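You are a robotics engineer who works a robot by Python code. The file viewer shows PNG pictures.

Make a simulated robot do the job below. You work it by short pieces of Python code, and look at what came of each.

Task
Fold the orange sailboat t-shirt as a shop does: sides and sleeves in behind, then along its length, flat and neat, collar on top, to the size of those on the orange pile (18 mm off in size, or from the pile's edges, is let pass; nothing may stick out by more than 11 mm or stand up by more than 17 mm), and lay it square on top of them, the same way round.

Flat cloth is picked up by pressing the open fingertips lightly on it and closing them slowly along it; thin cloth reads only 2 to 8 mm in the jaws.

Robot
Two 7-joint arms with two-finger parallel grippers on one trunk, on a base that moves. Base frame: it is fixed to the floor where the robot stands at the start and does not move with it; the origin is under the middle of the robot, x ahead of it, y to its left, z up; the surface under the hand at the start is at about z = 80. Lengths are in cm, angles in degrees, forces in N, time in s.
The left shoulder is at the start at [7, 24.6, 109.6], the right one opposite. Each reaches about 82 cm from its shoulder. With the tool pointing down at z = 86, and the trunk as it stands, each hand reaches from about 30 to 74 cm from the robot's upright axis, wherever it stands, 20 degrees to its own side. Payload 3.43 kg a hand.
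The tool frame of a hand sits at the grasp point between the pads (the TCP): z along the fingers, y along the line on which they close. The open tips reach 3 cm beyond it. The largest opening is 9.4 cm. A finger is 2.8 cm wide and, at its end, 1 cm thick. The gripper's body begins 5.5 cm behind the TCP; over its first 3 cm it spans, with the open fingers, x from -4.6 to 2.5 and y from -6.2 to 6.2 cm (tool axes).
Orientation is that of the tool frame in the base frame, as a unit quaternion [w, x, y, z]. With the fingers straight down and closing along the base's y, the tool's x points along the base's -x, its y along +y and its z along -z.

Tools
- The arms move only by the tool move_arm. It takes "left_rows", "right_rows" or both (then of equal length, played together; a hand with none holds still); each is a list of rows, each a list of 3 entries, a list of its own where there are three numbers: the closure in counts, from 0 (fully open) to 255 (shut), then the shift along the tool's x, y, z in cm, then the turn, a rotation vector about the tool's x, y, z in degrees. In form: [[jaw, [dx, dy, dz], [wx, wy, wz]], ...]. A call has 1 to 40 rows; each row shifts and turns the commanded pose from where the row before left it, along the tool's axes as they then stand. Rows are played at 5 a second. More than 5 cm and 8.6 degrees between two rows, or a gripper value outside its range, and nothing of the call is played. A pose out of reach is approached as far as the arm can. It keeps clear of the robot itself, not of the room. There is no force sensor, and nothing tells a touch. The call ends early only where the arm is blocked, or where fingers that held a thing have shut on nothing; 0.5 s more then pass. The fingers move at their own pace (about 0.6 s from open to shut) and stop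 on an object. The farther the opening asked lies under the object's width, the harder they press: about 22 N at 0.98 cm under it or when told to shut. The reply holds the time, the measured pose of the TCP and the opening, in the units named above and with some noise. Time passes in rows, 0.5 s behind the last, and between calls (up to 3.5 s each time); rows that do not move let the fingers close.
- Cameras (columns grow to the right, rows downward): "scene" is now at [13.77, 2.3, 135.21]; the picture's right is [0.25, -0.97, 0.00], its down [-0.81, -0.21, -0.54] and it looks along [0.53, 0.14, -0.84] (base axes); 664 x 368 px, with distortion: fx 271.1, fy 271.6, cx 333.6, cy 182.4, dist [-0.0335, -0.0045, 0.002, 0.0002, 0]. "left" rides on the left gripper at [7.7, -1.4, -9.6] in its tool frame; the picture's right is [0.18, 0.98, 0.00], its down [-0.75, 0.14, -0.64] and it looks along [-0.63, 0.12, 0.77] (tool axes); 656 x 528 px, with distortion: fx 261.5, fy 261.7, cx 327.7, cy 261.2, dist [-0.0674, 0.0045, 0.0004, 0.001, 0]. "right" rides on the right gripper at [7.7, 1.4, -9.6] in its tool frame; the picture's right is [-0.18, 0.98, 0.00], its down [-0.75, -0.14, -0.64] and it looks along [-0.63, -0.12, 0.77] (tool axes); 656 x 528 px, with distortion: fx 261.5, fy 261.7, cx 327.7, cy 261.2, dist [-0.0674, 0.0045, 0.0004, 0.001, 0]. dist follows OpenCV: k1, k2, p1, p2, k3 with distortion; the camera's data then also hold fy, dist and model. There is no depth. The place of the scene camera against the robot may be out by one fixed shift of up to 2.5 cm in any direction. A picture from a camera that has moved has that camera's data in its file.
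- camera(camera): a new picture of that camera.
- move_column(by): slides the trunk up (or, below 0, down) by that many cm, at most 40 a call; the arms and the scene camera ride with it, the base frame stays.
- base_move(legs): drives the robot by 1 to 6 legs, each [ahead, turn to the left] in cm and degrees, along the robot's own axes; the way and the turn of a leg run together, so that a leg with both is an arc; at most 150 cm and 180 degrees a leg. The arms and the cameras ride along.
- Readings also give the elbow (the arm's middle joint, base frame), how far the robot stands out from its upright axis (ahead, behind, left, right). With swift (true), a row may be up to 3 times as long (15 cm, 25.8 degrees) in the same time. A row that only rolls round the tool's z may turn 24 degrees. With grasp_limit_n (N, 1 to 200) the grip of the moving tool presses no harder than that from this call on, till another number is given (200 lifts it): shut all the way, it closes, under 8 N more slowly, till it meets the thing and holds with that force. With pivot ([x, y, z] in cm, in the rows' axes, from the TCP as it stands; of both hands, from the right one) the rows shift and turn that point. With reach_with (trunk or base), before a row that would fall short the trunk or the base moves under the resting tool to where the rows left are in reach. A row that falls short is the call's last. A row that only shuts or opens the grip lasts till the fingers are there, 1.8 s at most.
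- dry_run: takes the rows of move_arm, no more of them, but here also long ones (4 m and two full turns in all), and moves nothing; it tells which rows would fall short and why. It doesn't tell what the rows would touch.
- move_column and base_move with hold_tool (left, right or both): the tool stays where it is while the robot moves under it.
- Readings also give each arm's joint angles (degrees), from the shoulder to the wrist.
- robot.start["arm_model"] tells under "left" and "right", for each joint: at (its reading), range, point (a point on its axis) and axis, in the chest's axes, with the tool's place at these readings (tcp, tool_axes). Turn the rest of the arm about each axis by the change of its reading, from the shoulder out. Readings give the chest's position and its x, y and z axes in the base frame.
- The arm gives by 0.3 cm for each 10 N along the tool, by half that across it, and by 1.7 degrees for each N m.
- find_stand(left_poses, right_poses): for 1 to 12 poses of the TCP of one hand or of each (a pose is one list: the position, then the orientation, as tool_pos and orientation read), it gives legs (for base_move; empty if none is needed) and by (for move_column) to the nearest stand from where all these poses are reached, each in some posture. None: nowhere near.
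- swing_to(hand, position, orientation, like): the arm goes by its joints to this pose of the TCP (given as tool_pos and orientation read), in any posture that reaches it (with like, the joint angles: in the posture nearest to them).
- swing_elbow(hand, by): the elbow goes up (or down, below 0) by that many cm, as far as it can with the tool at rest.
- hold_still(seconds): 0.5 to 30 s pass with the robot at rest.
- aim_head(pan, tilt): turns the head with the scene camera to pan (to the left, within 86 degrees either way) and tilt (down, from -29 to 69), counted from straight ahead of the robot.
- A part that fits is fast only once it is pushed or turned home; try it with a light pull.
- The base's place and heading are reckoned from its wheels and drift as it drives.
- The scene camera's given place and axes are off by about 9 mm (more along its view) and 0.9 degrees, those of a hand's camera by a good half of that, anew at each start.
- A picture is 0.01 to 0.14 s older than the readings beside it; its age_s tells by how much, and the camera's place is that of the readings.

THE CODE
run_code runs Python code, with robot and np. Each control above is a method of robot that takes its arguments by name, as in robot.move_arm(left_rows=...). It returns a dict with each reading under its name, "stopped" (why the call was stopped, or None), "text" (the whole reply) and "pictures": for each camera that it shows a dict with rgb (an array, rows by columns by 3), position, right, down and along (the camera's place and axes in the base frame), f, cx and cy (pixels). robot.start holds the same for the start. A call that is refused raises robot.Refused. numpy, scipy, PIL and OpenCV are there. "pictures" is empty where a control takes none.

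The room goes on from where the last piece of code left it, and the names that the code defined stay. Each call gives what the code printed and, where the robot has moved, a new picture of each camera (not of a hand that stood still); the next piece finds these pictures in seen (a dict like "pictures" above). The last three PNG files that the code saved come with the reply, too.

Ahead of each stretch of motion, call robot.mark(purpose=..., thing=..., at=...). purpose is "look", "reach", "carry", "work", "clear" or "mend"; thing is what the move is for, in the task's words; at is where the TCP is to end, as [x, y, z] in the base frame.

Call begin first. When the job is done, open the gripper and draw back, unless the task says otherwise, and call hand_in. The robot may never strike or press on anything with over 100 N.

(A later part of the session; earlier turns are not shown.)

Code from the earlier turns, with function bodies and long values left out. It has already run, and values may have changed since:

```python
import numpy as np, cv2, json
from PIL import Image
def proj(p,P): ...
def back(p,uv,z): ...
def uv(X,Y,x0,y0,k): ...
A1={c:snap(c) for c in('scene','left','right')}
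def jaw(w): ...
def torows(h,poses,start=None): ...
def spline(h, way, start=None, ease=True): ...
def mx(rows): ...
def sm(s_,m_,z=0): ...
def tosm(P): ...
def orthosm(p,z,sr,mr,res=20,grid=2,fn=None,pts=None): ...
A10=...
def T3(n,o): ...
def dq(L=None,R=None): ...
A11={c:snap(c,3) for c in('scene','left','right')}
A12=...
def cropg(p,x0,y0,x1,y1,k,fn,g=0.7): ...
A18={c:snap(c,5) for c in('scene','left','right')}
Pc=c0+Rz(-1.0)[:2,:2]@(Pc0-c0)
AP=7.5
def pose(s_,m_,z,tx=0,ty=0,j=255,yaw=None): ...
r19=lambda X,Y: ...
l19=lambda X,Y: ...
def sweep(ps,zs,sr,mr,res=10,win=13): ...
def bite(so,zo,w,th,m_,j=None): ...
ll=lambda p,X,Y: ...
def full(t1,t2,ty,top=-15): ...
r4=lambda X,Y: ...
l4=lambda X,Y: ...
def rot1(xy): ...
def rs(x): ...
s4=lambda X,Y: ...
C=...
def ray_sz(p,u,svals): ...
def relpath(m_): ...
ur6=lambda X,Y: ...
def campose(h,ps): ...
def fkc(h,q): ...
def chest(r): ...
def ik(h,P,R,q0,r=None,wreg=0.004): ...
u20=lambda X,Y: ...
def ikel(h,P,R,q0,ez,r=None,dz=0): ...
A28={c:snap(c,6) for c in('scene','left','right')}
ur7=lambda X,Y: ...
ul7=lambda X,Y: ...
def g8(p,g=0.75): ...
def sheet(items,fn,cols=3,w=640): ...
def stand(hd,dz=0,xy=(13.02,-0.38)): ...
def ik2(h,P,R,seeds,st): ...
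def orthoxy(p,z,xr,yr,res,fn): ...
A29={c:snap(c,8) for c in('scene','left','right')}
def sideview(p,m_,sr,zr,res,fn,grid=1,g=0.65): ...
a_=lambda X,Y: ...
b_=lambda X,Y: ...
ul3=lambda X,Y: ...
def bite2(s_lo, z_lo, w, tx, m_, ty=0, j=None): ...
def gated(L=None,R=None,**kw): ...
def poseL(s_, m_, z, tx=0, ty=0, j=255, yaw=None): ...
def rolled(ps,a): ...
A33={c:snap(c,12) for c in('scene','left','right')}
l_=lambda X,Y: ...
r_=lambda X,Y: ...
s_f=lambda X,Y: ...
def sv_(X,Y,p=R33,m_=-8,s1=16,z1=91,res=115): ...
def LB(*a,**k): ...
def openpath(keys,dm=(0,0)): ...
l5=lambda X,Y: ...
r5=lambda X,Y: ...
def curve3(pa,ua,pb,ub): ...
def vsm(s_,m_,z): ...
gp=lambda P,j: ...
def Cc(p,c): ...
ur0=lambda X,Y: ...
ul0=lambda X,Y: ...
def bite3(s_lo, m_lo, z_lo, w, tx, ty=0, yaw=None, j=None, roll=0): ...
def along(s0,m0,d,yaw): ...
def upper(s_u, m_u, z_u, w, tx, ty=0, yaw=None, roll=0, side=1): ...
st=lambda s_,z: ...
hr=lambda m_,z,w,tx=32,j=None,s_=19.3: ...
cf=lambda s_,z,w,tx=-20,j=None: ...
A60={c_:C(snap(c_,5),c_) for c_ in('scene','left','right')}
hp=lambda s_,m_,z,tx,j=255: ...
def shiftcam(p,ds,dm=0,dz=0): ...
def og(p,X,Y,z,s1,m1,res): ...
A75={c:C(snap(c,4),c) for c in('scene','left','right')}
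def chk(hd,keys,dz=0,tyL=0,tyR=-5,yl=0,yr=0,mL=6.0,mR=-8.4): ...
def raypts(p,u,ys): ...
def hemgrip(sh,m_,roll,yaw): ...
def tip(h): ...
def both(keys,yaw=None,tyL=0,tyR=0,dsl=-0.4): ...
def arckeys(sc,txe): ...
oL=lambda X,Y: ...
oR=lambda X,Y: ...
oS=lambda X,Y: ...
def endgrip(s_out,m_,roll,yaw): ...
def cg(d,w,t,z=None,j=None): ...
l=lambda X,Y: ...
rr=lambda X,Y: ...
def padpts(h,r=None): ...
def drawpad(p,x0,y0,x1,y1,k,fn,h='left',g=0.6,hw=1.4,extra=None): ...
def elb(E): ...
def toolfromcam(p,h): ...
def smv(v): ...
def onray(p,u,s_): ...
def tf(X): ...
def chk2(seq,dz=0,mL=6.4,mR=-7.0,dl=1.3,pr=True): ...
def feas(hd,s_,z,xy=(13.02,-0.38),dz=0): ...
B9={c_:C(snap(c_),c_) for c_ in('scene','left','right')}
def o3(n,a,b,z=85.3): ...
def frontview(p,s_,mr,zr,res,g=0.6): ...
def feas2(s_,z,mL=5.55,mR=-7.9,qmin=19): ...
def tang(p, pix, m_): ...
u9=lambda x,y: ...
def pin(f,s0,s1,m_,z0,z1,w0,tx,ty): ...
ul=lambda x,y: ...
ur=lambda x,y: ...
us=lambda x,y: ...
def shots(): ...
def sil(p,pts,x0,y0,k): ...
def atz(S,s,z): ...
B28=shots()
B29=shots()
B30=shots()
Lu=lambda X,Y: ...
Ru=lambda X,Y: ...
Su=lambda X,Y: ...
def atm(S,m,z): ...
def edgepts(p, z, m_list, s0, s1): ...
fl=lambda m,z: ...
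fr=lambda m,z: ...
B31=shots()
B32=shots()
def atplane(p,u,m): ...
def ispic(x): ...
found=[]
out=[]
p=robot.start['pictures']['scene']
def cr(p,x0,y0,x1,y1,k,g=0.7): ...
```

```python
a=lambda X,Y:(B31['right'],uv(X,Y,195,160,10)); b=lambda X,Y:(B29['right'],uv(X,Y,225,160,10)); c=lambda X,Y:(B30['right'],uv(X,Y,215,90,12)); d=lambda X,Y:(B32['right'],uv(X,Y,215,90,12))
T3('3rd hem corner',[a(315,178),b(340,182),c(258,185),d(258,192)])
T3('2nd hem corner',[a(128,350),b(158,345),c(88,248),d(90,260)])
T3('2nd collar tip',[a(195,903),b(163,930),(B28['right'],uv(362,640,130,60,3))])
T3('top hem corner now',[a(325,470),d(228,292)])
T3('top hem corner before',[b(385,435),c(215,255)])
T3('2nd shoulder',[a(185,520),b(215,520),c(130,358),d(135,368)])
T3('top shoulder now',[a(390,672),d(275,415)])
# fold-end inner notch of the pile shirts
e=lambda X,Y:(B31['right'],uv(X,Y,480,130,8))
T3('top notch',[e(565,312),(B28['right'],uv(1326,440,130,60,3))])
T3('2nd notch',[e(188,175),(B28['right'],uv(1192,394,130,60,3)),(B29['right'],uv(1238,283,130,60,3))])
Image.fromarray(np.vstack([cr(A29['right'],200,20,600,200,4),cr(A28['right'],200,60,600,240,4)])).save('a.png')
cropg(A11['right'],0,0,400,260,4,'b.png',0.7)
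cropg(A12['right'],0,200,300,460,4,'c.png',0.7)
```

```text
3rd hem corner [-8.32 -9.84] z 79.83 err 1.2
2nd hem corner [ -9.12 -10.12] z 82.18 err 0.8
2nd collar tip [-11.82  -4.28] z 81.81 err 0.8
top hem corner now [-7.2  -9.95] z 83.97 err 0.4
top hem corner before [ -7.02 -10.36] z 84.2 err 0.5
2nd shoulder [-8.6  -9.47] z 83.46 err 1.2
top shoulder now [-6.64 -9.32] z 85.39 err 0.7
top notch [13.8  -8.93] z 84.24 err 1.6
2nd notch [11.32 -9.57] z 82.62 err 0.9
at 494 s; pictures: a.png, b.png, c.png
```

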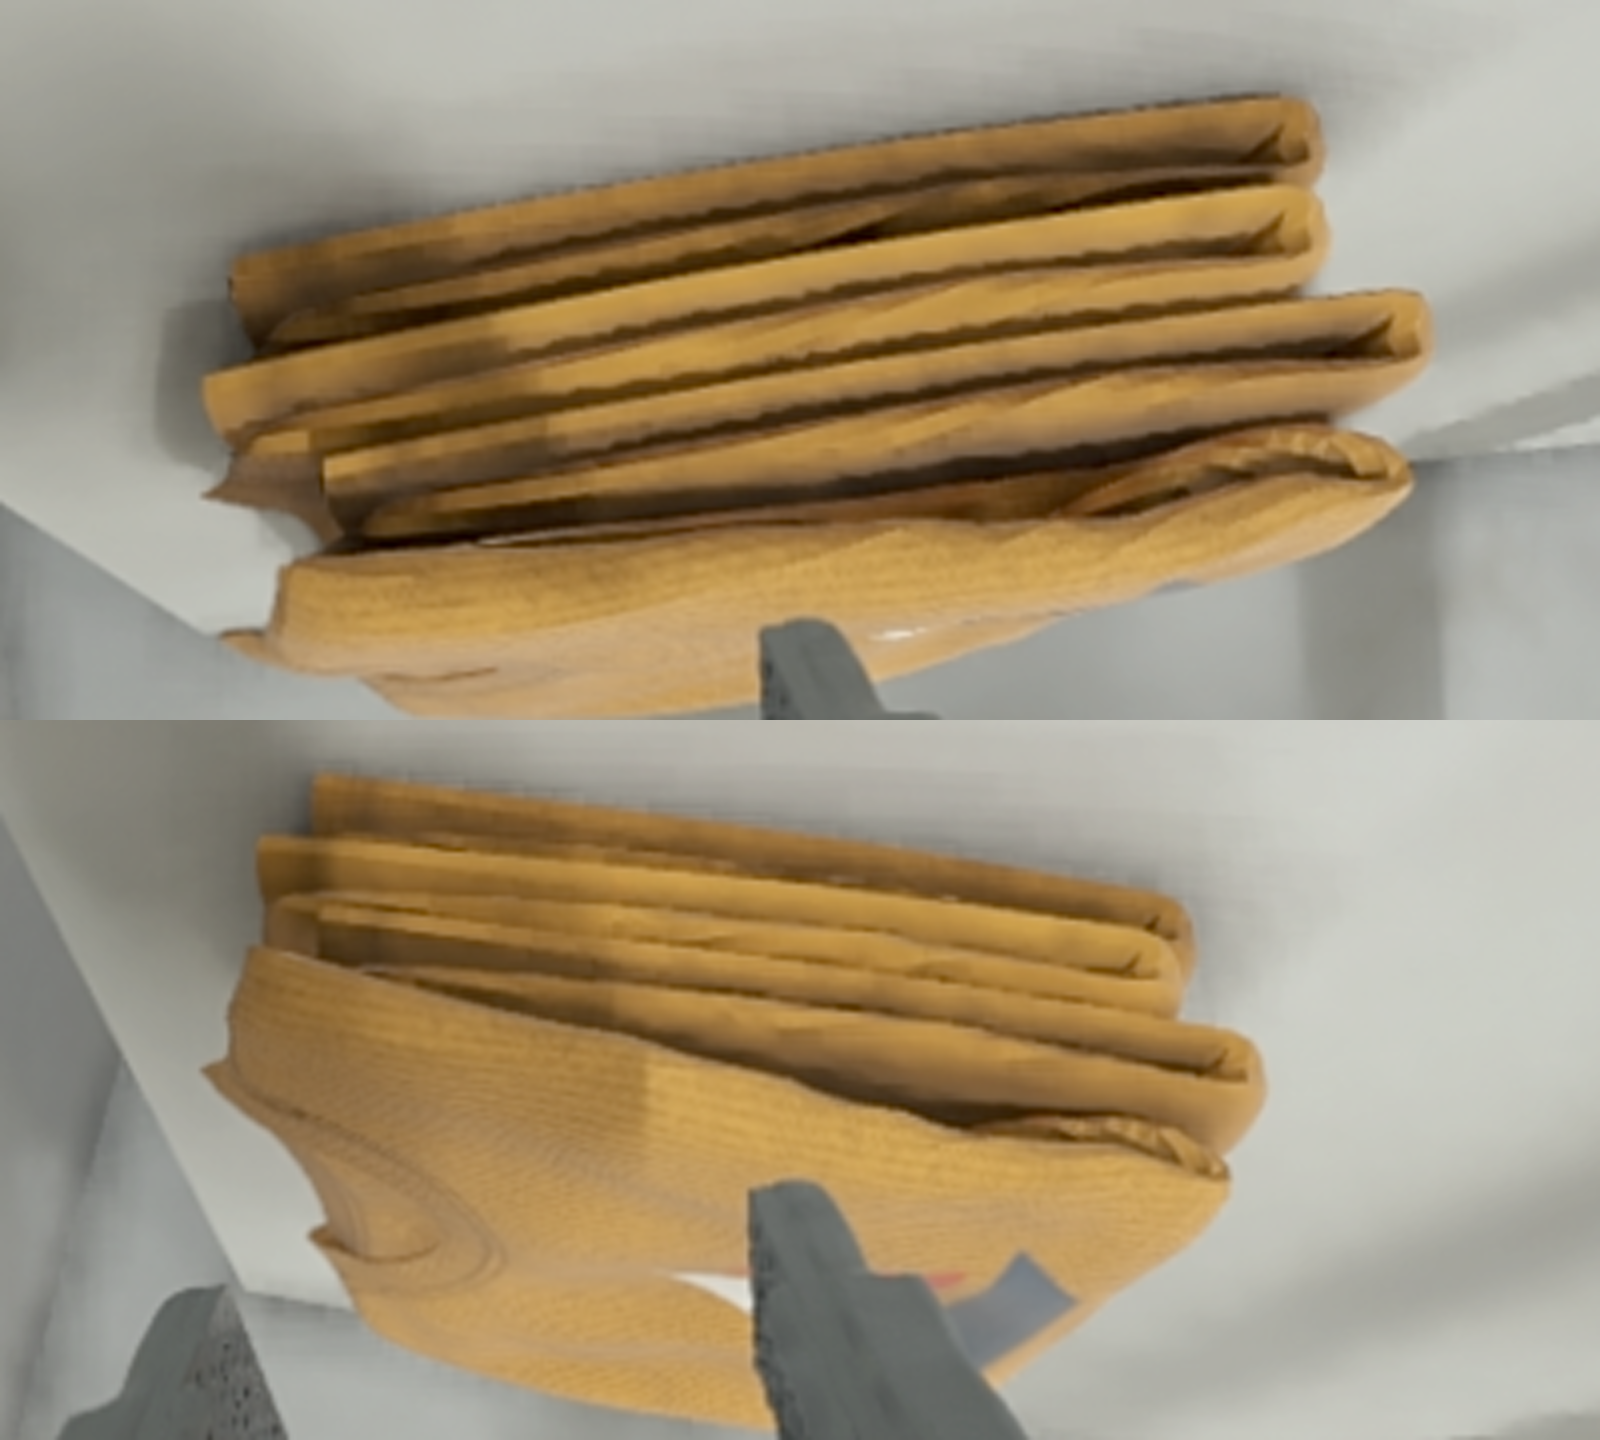

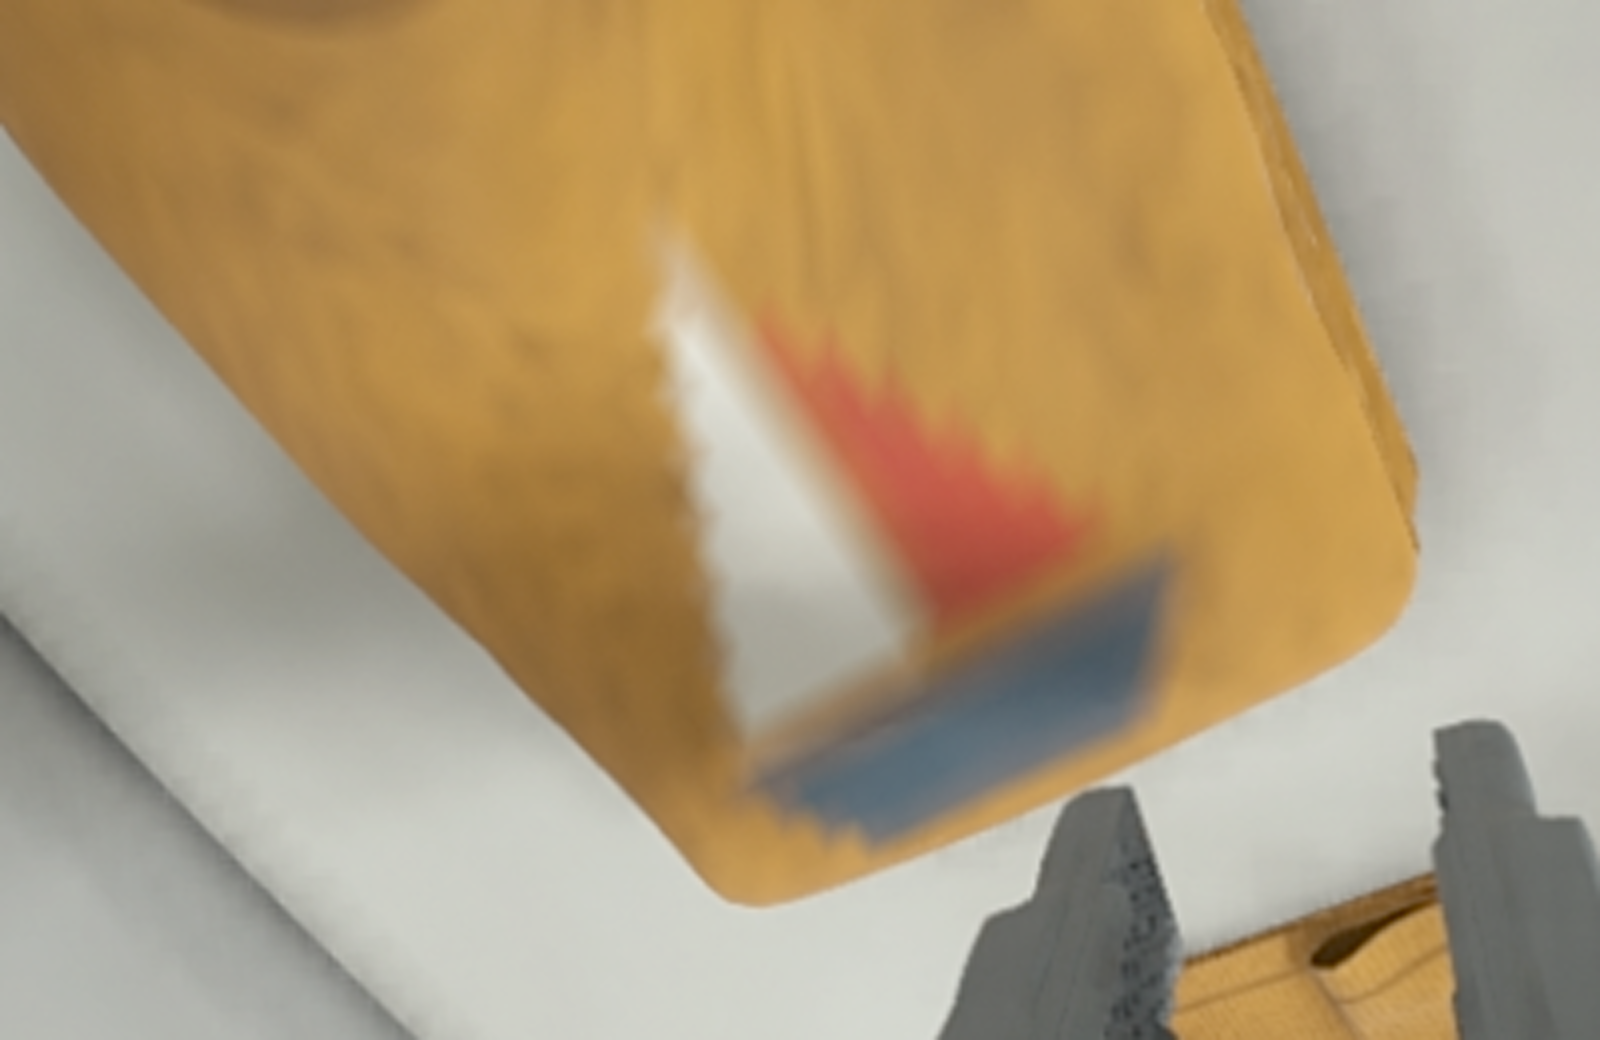

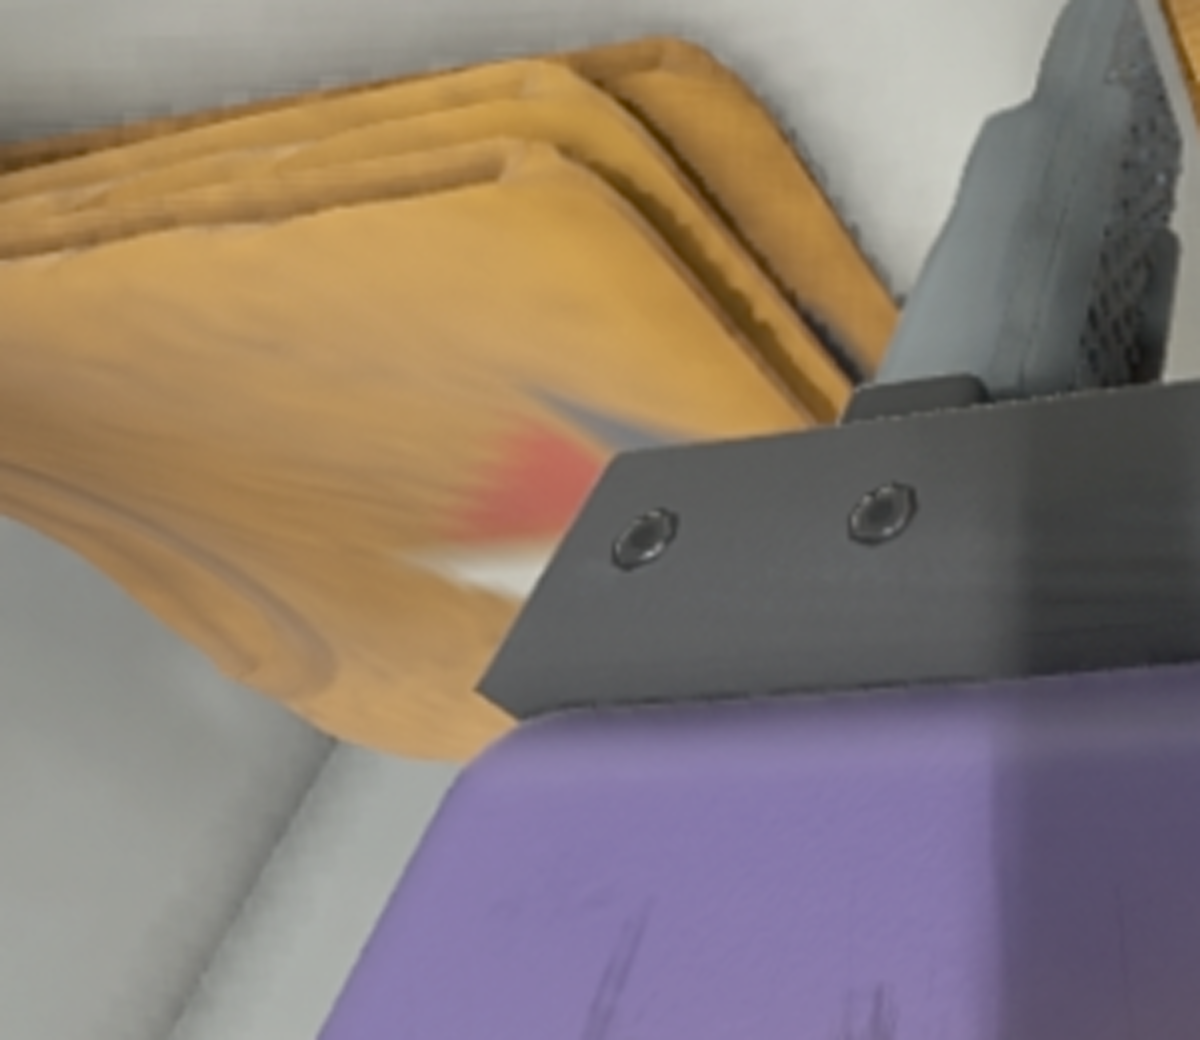

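```python
p=C(A12['right'],'right')
for n,X,z in(('3rd',(660,65),80.6),('2nd',(530,90),82.6),('top',(505,160),84.6)):
    print('start notch',n,tosm(back(p,np.array([uv(*X,0,200,4)]),z))[0].round(2))
p=B31['right']
for n,X,z in(('2nd',(188,175),82.6),('top',(565,312),84.6)):
    print('now notch',n,tosm(back(p,np.array([uv(*X,480,130,8)]),z))[0].round(2))
p=C(A28['right'],'right')
for n,X,z in(('3rd',(1160,912-720),80.6),('2nd',(1138,957-720),82.6),('top',(1222,1055-720),84.6)):
    print('A28 notch',n,tosm(back(p,np.array([uv(*X,200,60,4)]),z))[0].round(2))
# the same stand, before and after the drag
for nm,A in(('A1',A1),('A60',A60),('A75',A75)):
    p=C(A['scene'],'scene'); print(nm,p['position'].round(2),p['along'].round(3))
pa=C(A1['scene'],'scene'); pb=C(A60['scene'],'scene')
def q(p,X,Y,z): return tosm(back(p,np.array([uv(X,Y,485,150,5)]),z))[0].round(2)
print('table edge',q(pa,750,598,79.95),q(pb,750,598,79.95),q(pa,670,400,79.95),q(pb,672,365,79.95))
print('hull corner',q(pa,208,335,86.2),q(pb,133,335,86.2))
print('top shoulder',q(pa,665,432,85.3),q(pb,598,445,85.3))
print('2nd hem',q(pa,635,478,82.2),q(pb,598,490,82.2))
print('3rd hem',q(pa,570,492,80.2),q(pb,535,500,80.2))
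orthosm(B32['right'],79.95,(-30,25),(-25,25),res=20,grid=5,fn='a.png')
```

```text
start notch 3rd [10.87 -8.12]
start notch 2nd [ 9.94 -9.1 ]
start notch top [10.67 -9.  ]
now notch 2nd [11.3  -9.53]
now notch top [13.4  -9.14]
A28 notch 3rd [12.17 -8.68]
A28 notch 2nd [11.37 -9.43]
A28 notch top [13.44 -9.11]
A1 [ 26.14  -0.19 133.99] [ 0.538  0.083 -0.839]
A60 [ 25.56  -1.35 132.64] [ 0.54   0.068 -0.839]
A75 [ 25.57  -1.32 132.67] [ 0.54   0.068 -0.839]
table edge [-15.2  -13.53] [-16.91 -14.44] [-16.11  -4.44] [-18.95  -3.59]
hull corner [10.39 -5.59] [12.16 -6.93]
top shoulder [-8.71 -8.5 ] [ -6.84 -10.19]
2nd hem [-9.82 -9.24] [ -9.38 -10.81]
3rd hem [-8.59 -9.17] [ -8.36 -10.57]
at 494 s; pictures: a.png
```

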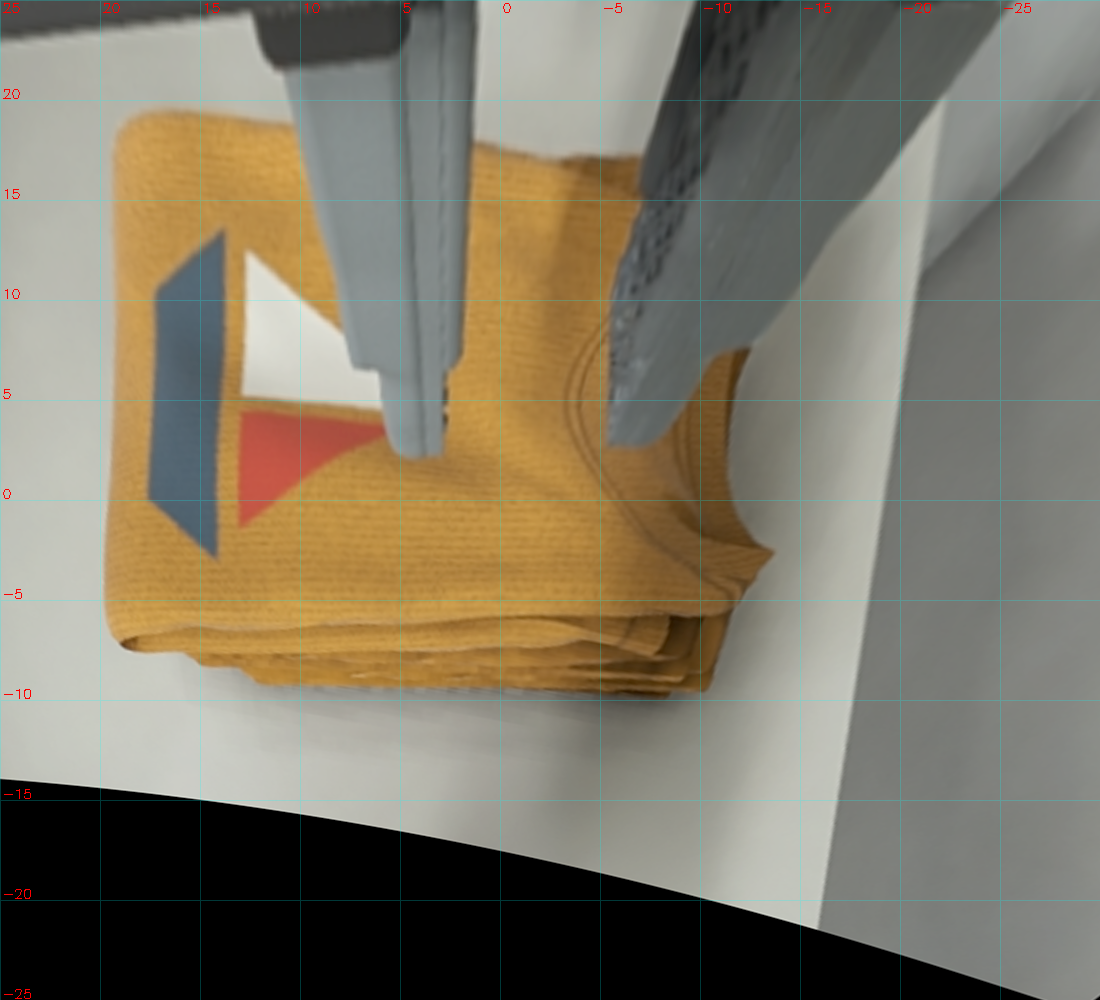

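```python
TX=42
def lead(s_l,z_l,m=-0.2,tx=TX,j=255):
    t=np.radians(tx); return poseL(s_l+1.0*np.cos(t),m,z_l-1.0*np.sin(t),tx,0,j)
L=spline('left',[(6,*poseL(14.0,2.0,96.0,24,0,255)),(11,*lead(19.0,88.5)),(15,*lead(16.6,85.05))])
L+=[lead(s,85.0) for s in(16.0,15.4,14.8,14.3,14.0)]
robot.mark(purpose='mend',thing='orange pile',at=[float(v) for v in L[-1][0]])
print(dq(L,None)); print(mx(torows('left',L)))
print([ (round(tosm(P+3*R[:,2])[0],1),round((P+3*R[:,2])[2],1)) for P,R,j in L])
```

```text
every row is in reach
(np.float64(2.96), np.float64(4.05))
[(np.float64(4.4), np.float64(99.9)), (np.float64(6.4), np.float64(99.6)), (np.float64(8.5), np.float64(98.9)), (np.float64(10.4), np.float64(98.1)), (np.float64(12.2), np.float64(97.1)), (np.float64(13.9), np.float64(96.1)), (np.float64(15.6), np.float64(94.6)), (np.float64(17.3), np.float64(92.6)), (np.float64(18.8), np.float64(90.4)), (np.float64(19.7), np.float64(88.5)), (np.float64(19.7), np.float64(87.2)), (np.float64(19.4), np.float64(86.1)), (np.float64(18.7), np.float64(85.1)), (np.float64(17.9), np.float64(84.6)), (np.float64(17.3), np.float64(84.4)), (np.float64(16.7), np.float64(84.3)), (np.float64(16.1), np.float64(84.3)), (np.float64(15.5), np.float64(84.3)), (np.float64(15.0), np.float64(84.3)), (np.float64(14.7), np.float64(84.3))]
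at 494 s; pictures: scene
```

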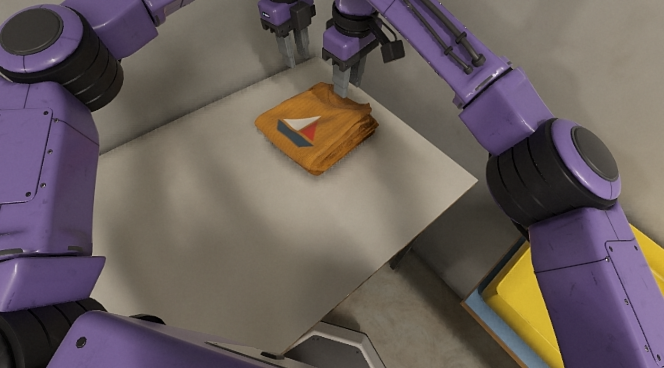

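```python
r=gated(L,None)
B33=shots()
cropg(B33['left'],200,20,650,330,3,'a.png',0.6)
cropg(B33['right'],210,60,560,270,4,'b.png',0.8)
cropg(B33['right'],205,90,305,180,12,'c.png',0.7)
```

```text
every row is in reach {'left': (np.float64(2.96), np.float64(4.05))}
t 498.8 stopped None chest [13.03, -0.35, 109.54]
left [ 60.73 -27.7   86.63] off [-0.02  0.1   0.07] [-0.1 -0.   0.1] w 0.0 q [95.1, 77.0, 68.3, 127.3, -112.5, -45.4, -40.7] elbow [64.9, 16.8, 109.3]
right [ 54.51 -42.2  102.92] off [ 0.04  0.03 -0.05] [ 0.1 -0.2  0.2] w 2.97 q [94.3, -11.3, 110.8, 44.0, -62.2, -124.3, 34.6] elbow [20.0, -38.0, 112.69]
at 499 s; pictures: scene, left, a.png, b.png, c.png
```

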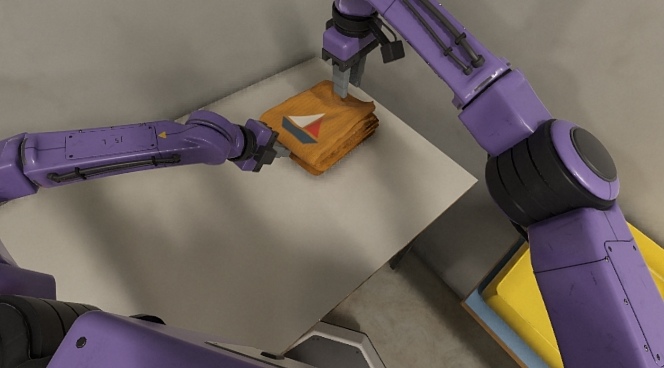

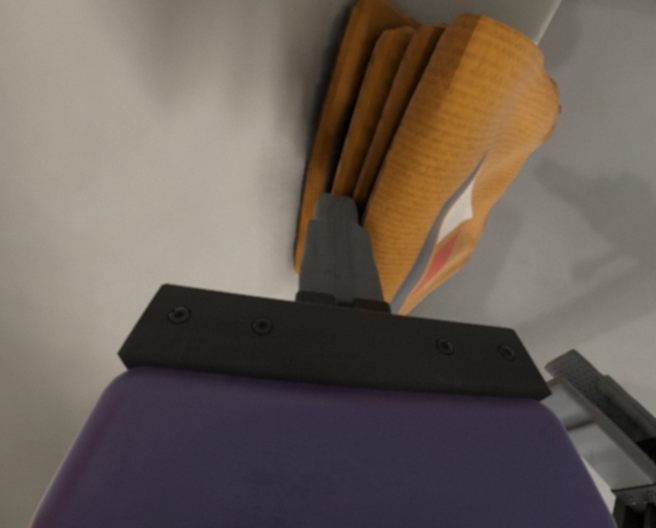

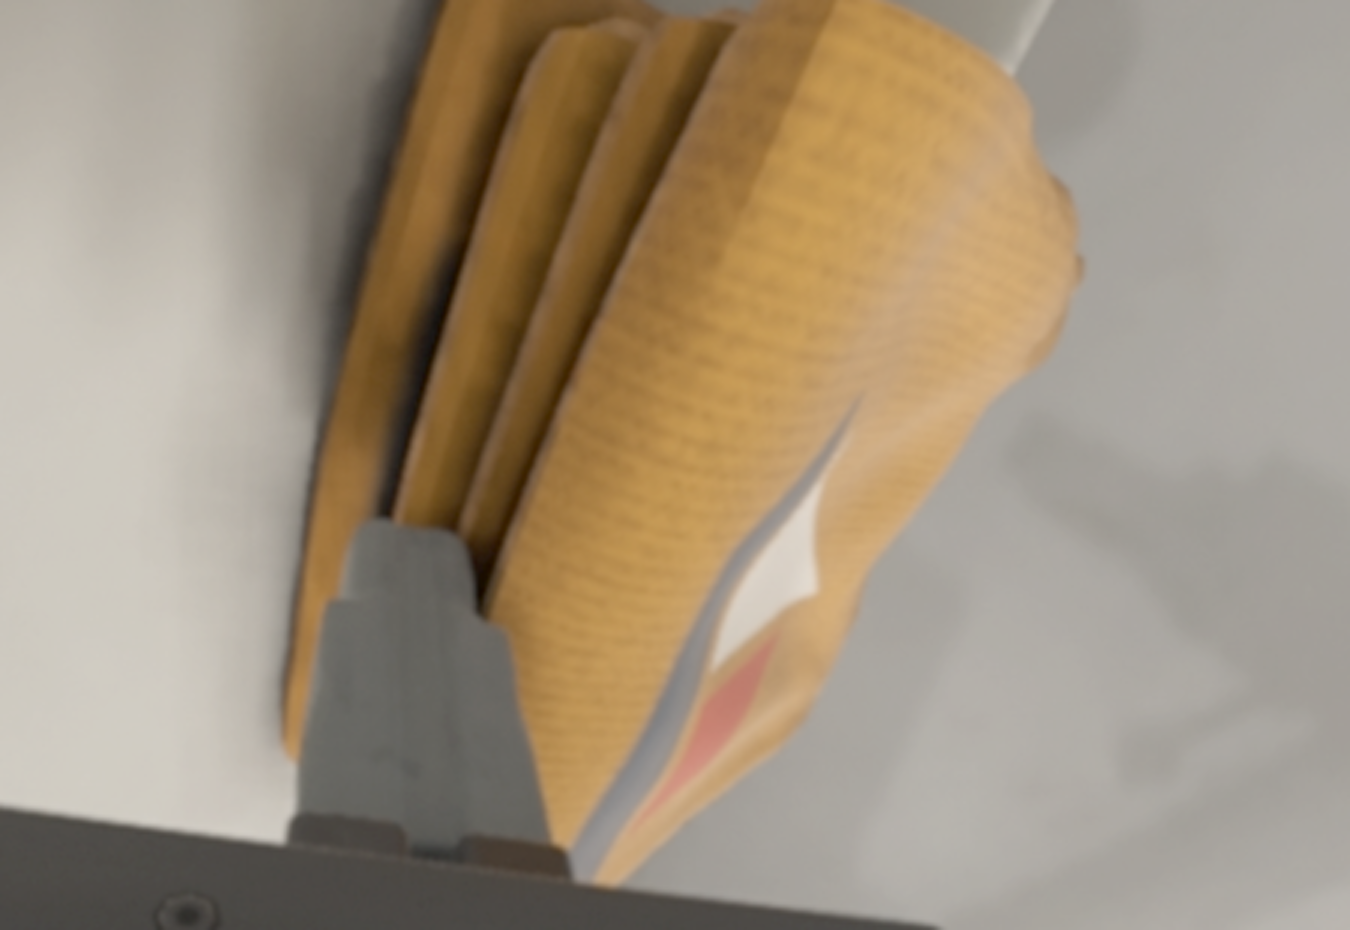

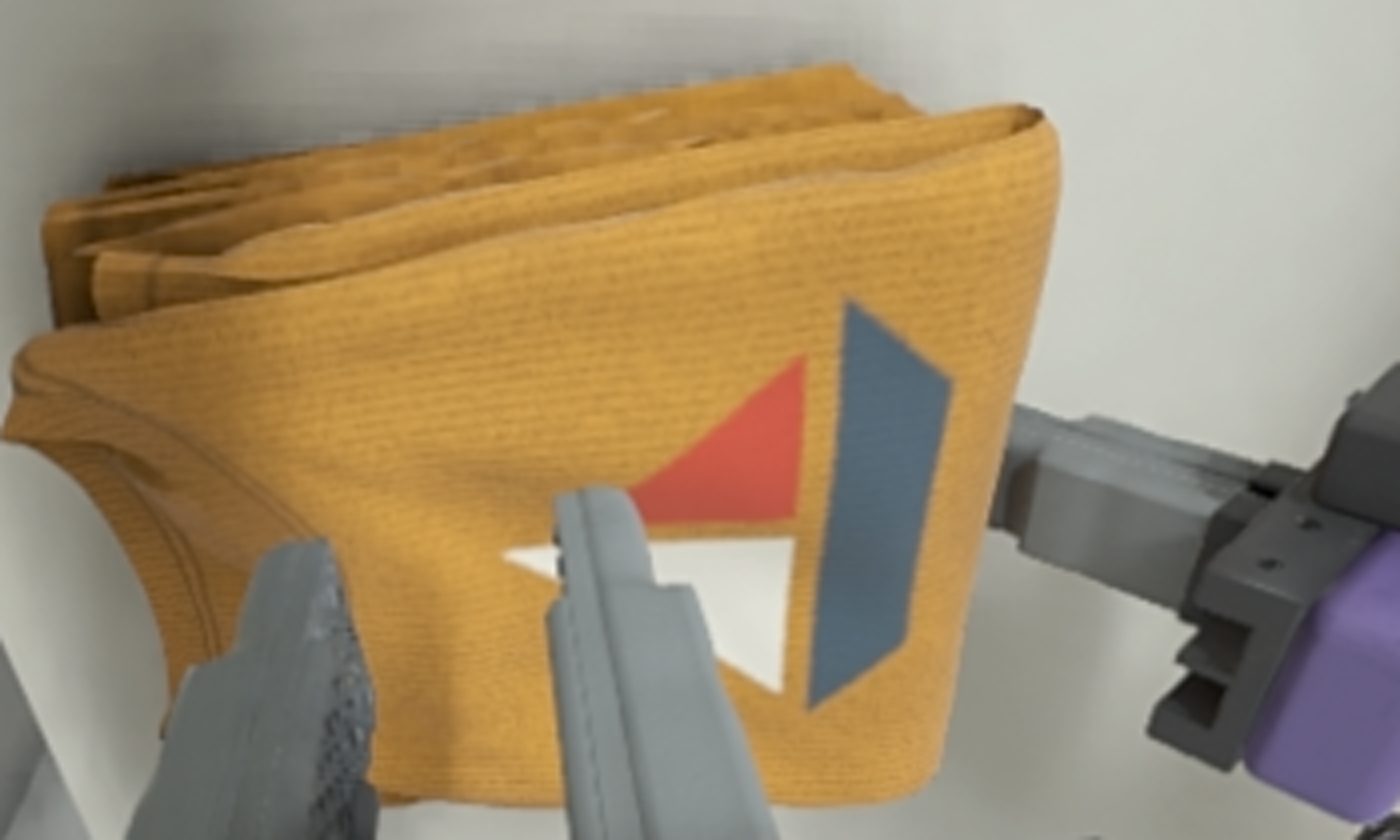

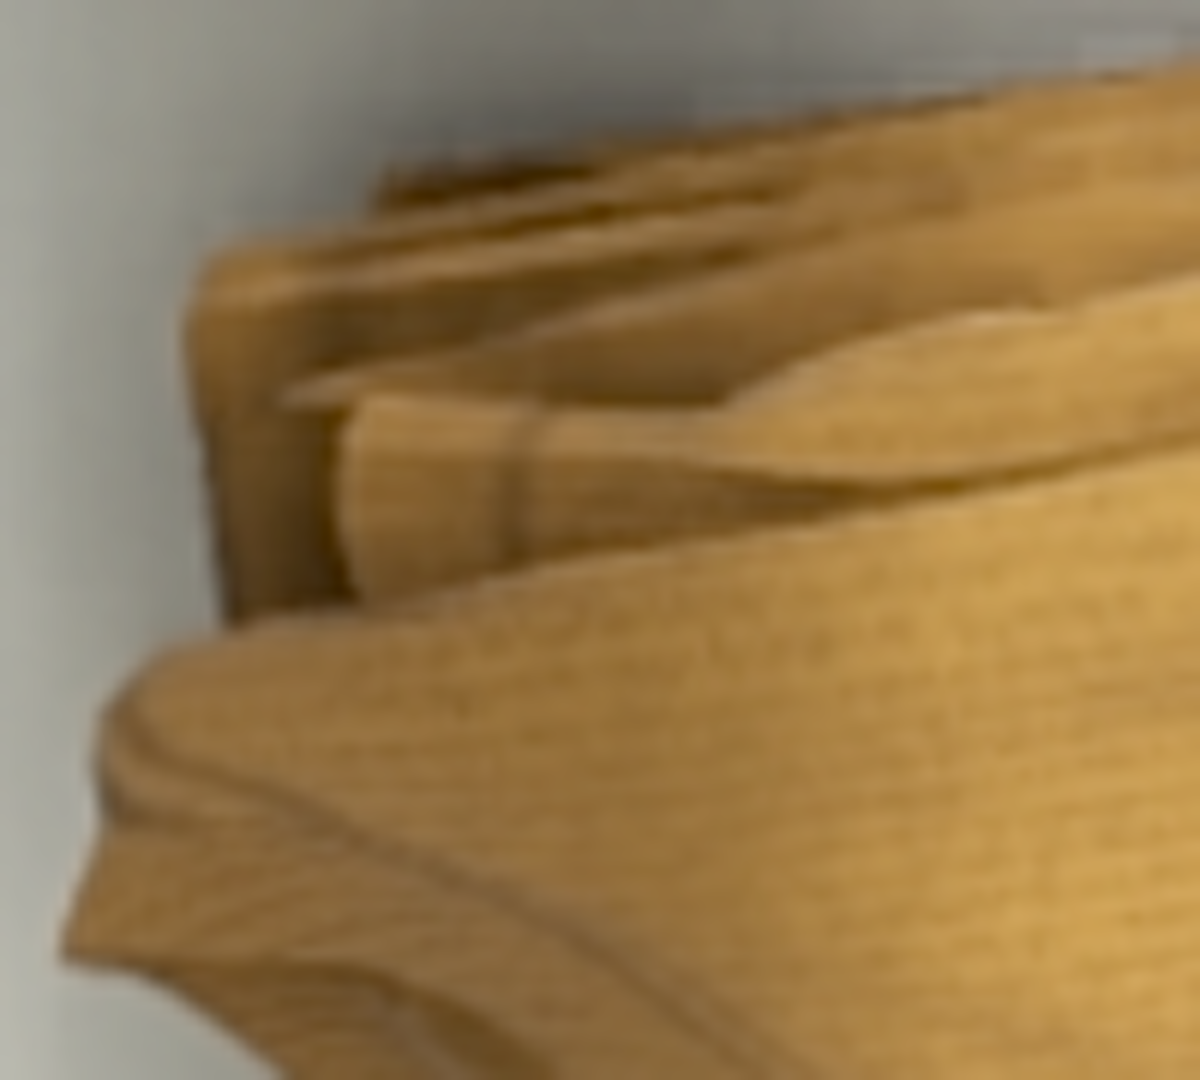

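```python
def bz(p,X,Y,x0,y0,k,z): return tosm(back(p,np.array([uv(X,Y,x0,y0,k)]),z))[0].round(2)
p0,p1=B32['right'],B33['right']
print('3rd',bz(p0,258,192,215,90,12,80.2),bz(p1,378,190,205,90,12,80.2))
print('2nd',bz(p0,90,260,215,90,12,82.2),bz(p1,208,258,205,90,12,82.2))
print('top',bz(p0,224,310,215,90,12,84.2),bz(p1,185,315,205,90,12,84.2))
print('my hem',bz(p0,412,390,215,90,12,86.9),bz(p1,365,395,205,90,12,86.9))
print('my tip',bz(p0,95,958,215,90,12,87.45),bz(p1,60,960,205,90,12,87.45))
print('hull near',bz(p0,1140,363,210,60,5,89.2),bz(p1,847,295,210,60,4,89.2))
print('hull far',bz(p0,1074,888,210,60,5,89.05),bz(p1,808,712,210,60,4,89.05))
```

```text
3rd [-8.27 -9.85] [-8.22 -9.82]
2nd [ -9.18 -10.05] [ -9.15 -10.02]
top [-7.21 -9.88] [ -8.57 -10.07]
my hem [-4.75 -9.69] [-6.03 -9.87]
my tip [-9.18 -5.89] [-10.55  -6.08]
hull near [11.68 -6.95] [10.38 -7.01]
hull far [11.45  5.04] [10.04  4.96]
at 499 s; pictures: none, as the robot has not moved
```

```python
robot.mark(purpose='mend',thing='orange pile',at=[float(v) for v in lead(13.65,85.0)[0]])
r=gated([lead(13.8,85.0),lead(13.65,85.0),lead(13.65,85.0)],None)
L=spline('left',[(3,*lead(16.2,85.3)),(7,*lead(19.0,90.0,0.5,38)),(16,*poseL(8.0,6.0,100,12,0,jaw(3)))])
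fr=lambda m,z,j=255: pose(-5.6,m,z,2,-12,j)
W=spline('right',[(7,*fr(-12.4,92)),(11,*fr(-12.4,86.5))])+[fr(m,z) for m,z in((-11.8,86.36),(-11.1,86.36),(-10.5,86.42),(-10.07,86.52),(-10.07,86.52))]
robot.mark(purpose='work',thing='orange sailboat t-shirt',at=[float(v) for v in W[-1][0]])
r=gated(L,W)
B34=shots()
cropg(B34['right'],200,100,650,330,3,'a.png',0.8)
cropg(B34['left'],200,60,520,290,5,'b.png',0.7)
cropg(B34['scene'],245,70,405,185,9,'c.png',0.7)
```

```text
every row is in reach {'left': (np.float64(0.2), np.float64(0.0))}
t 500.1 stopped None chest [13.03, -0.35, 109.54]
left [ 60.81 -28.09  86.64] off [0.01 0.06 0.08] [-0.2  0.   0.2] w 0.0 q [95.2, 76.2, 68.3, 126.7, -112.4, -45.3, -40.4] elbow [65.0, 16.4, 109.3]
right [ 54.51 -42.21 102.9 ] off [ 0.04  0.02 -0.07] [ 0.1 -0.2  0.2] w 2.97 q [94.3, -11.3, 110.8, 44.0, -62.2, -124.3, 34.6] elbow [20.0, -38.0, 112.69]
every row is in reach {'left': (np.float64(3.09), np.float64(3.22)), 'right': (np.float64(2.64), np.float64(1.13))}
t 503.9 stopped None chest [13.02, -0.37, 109.61]
left [ 67.92 -35.12 102.99] off [-0.04 -0.07  0.06] [ 0.2 -0.  -0.2] w 2.91 q [112.4, 45.1, 77.3, 81.5, -45.3, -100.9, -51.8] elbow [64.4, 2.0, 117.6]
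right [ 53.35 -51.25  89.4 ] off [ 0.1  -0.02 -0.05] [ 0.2  0.1 -0.1] w 0.0 q [80.2, -3.9, 110.6, 40.1, -78.8, -101.1, 10.4] elbow [17.5, -40.8, 105.8]
at 504 s; pictures: scene, right, left, a.png, b.png, c.png
```

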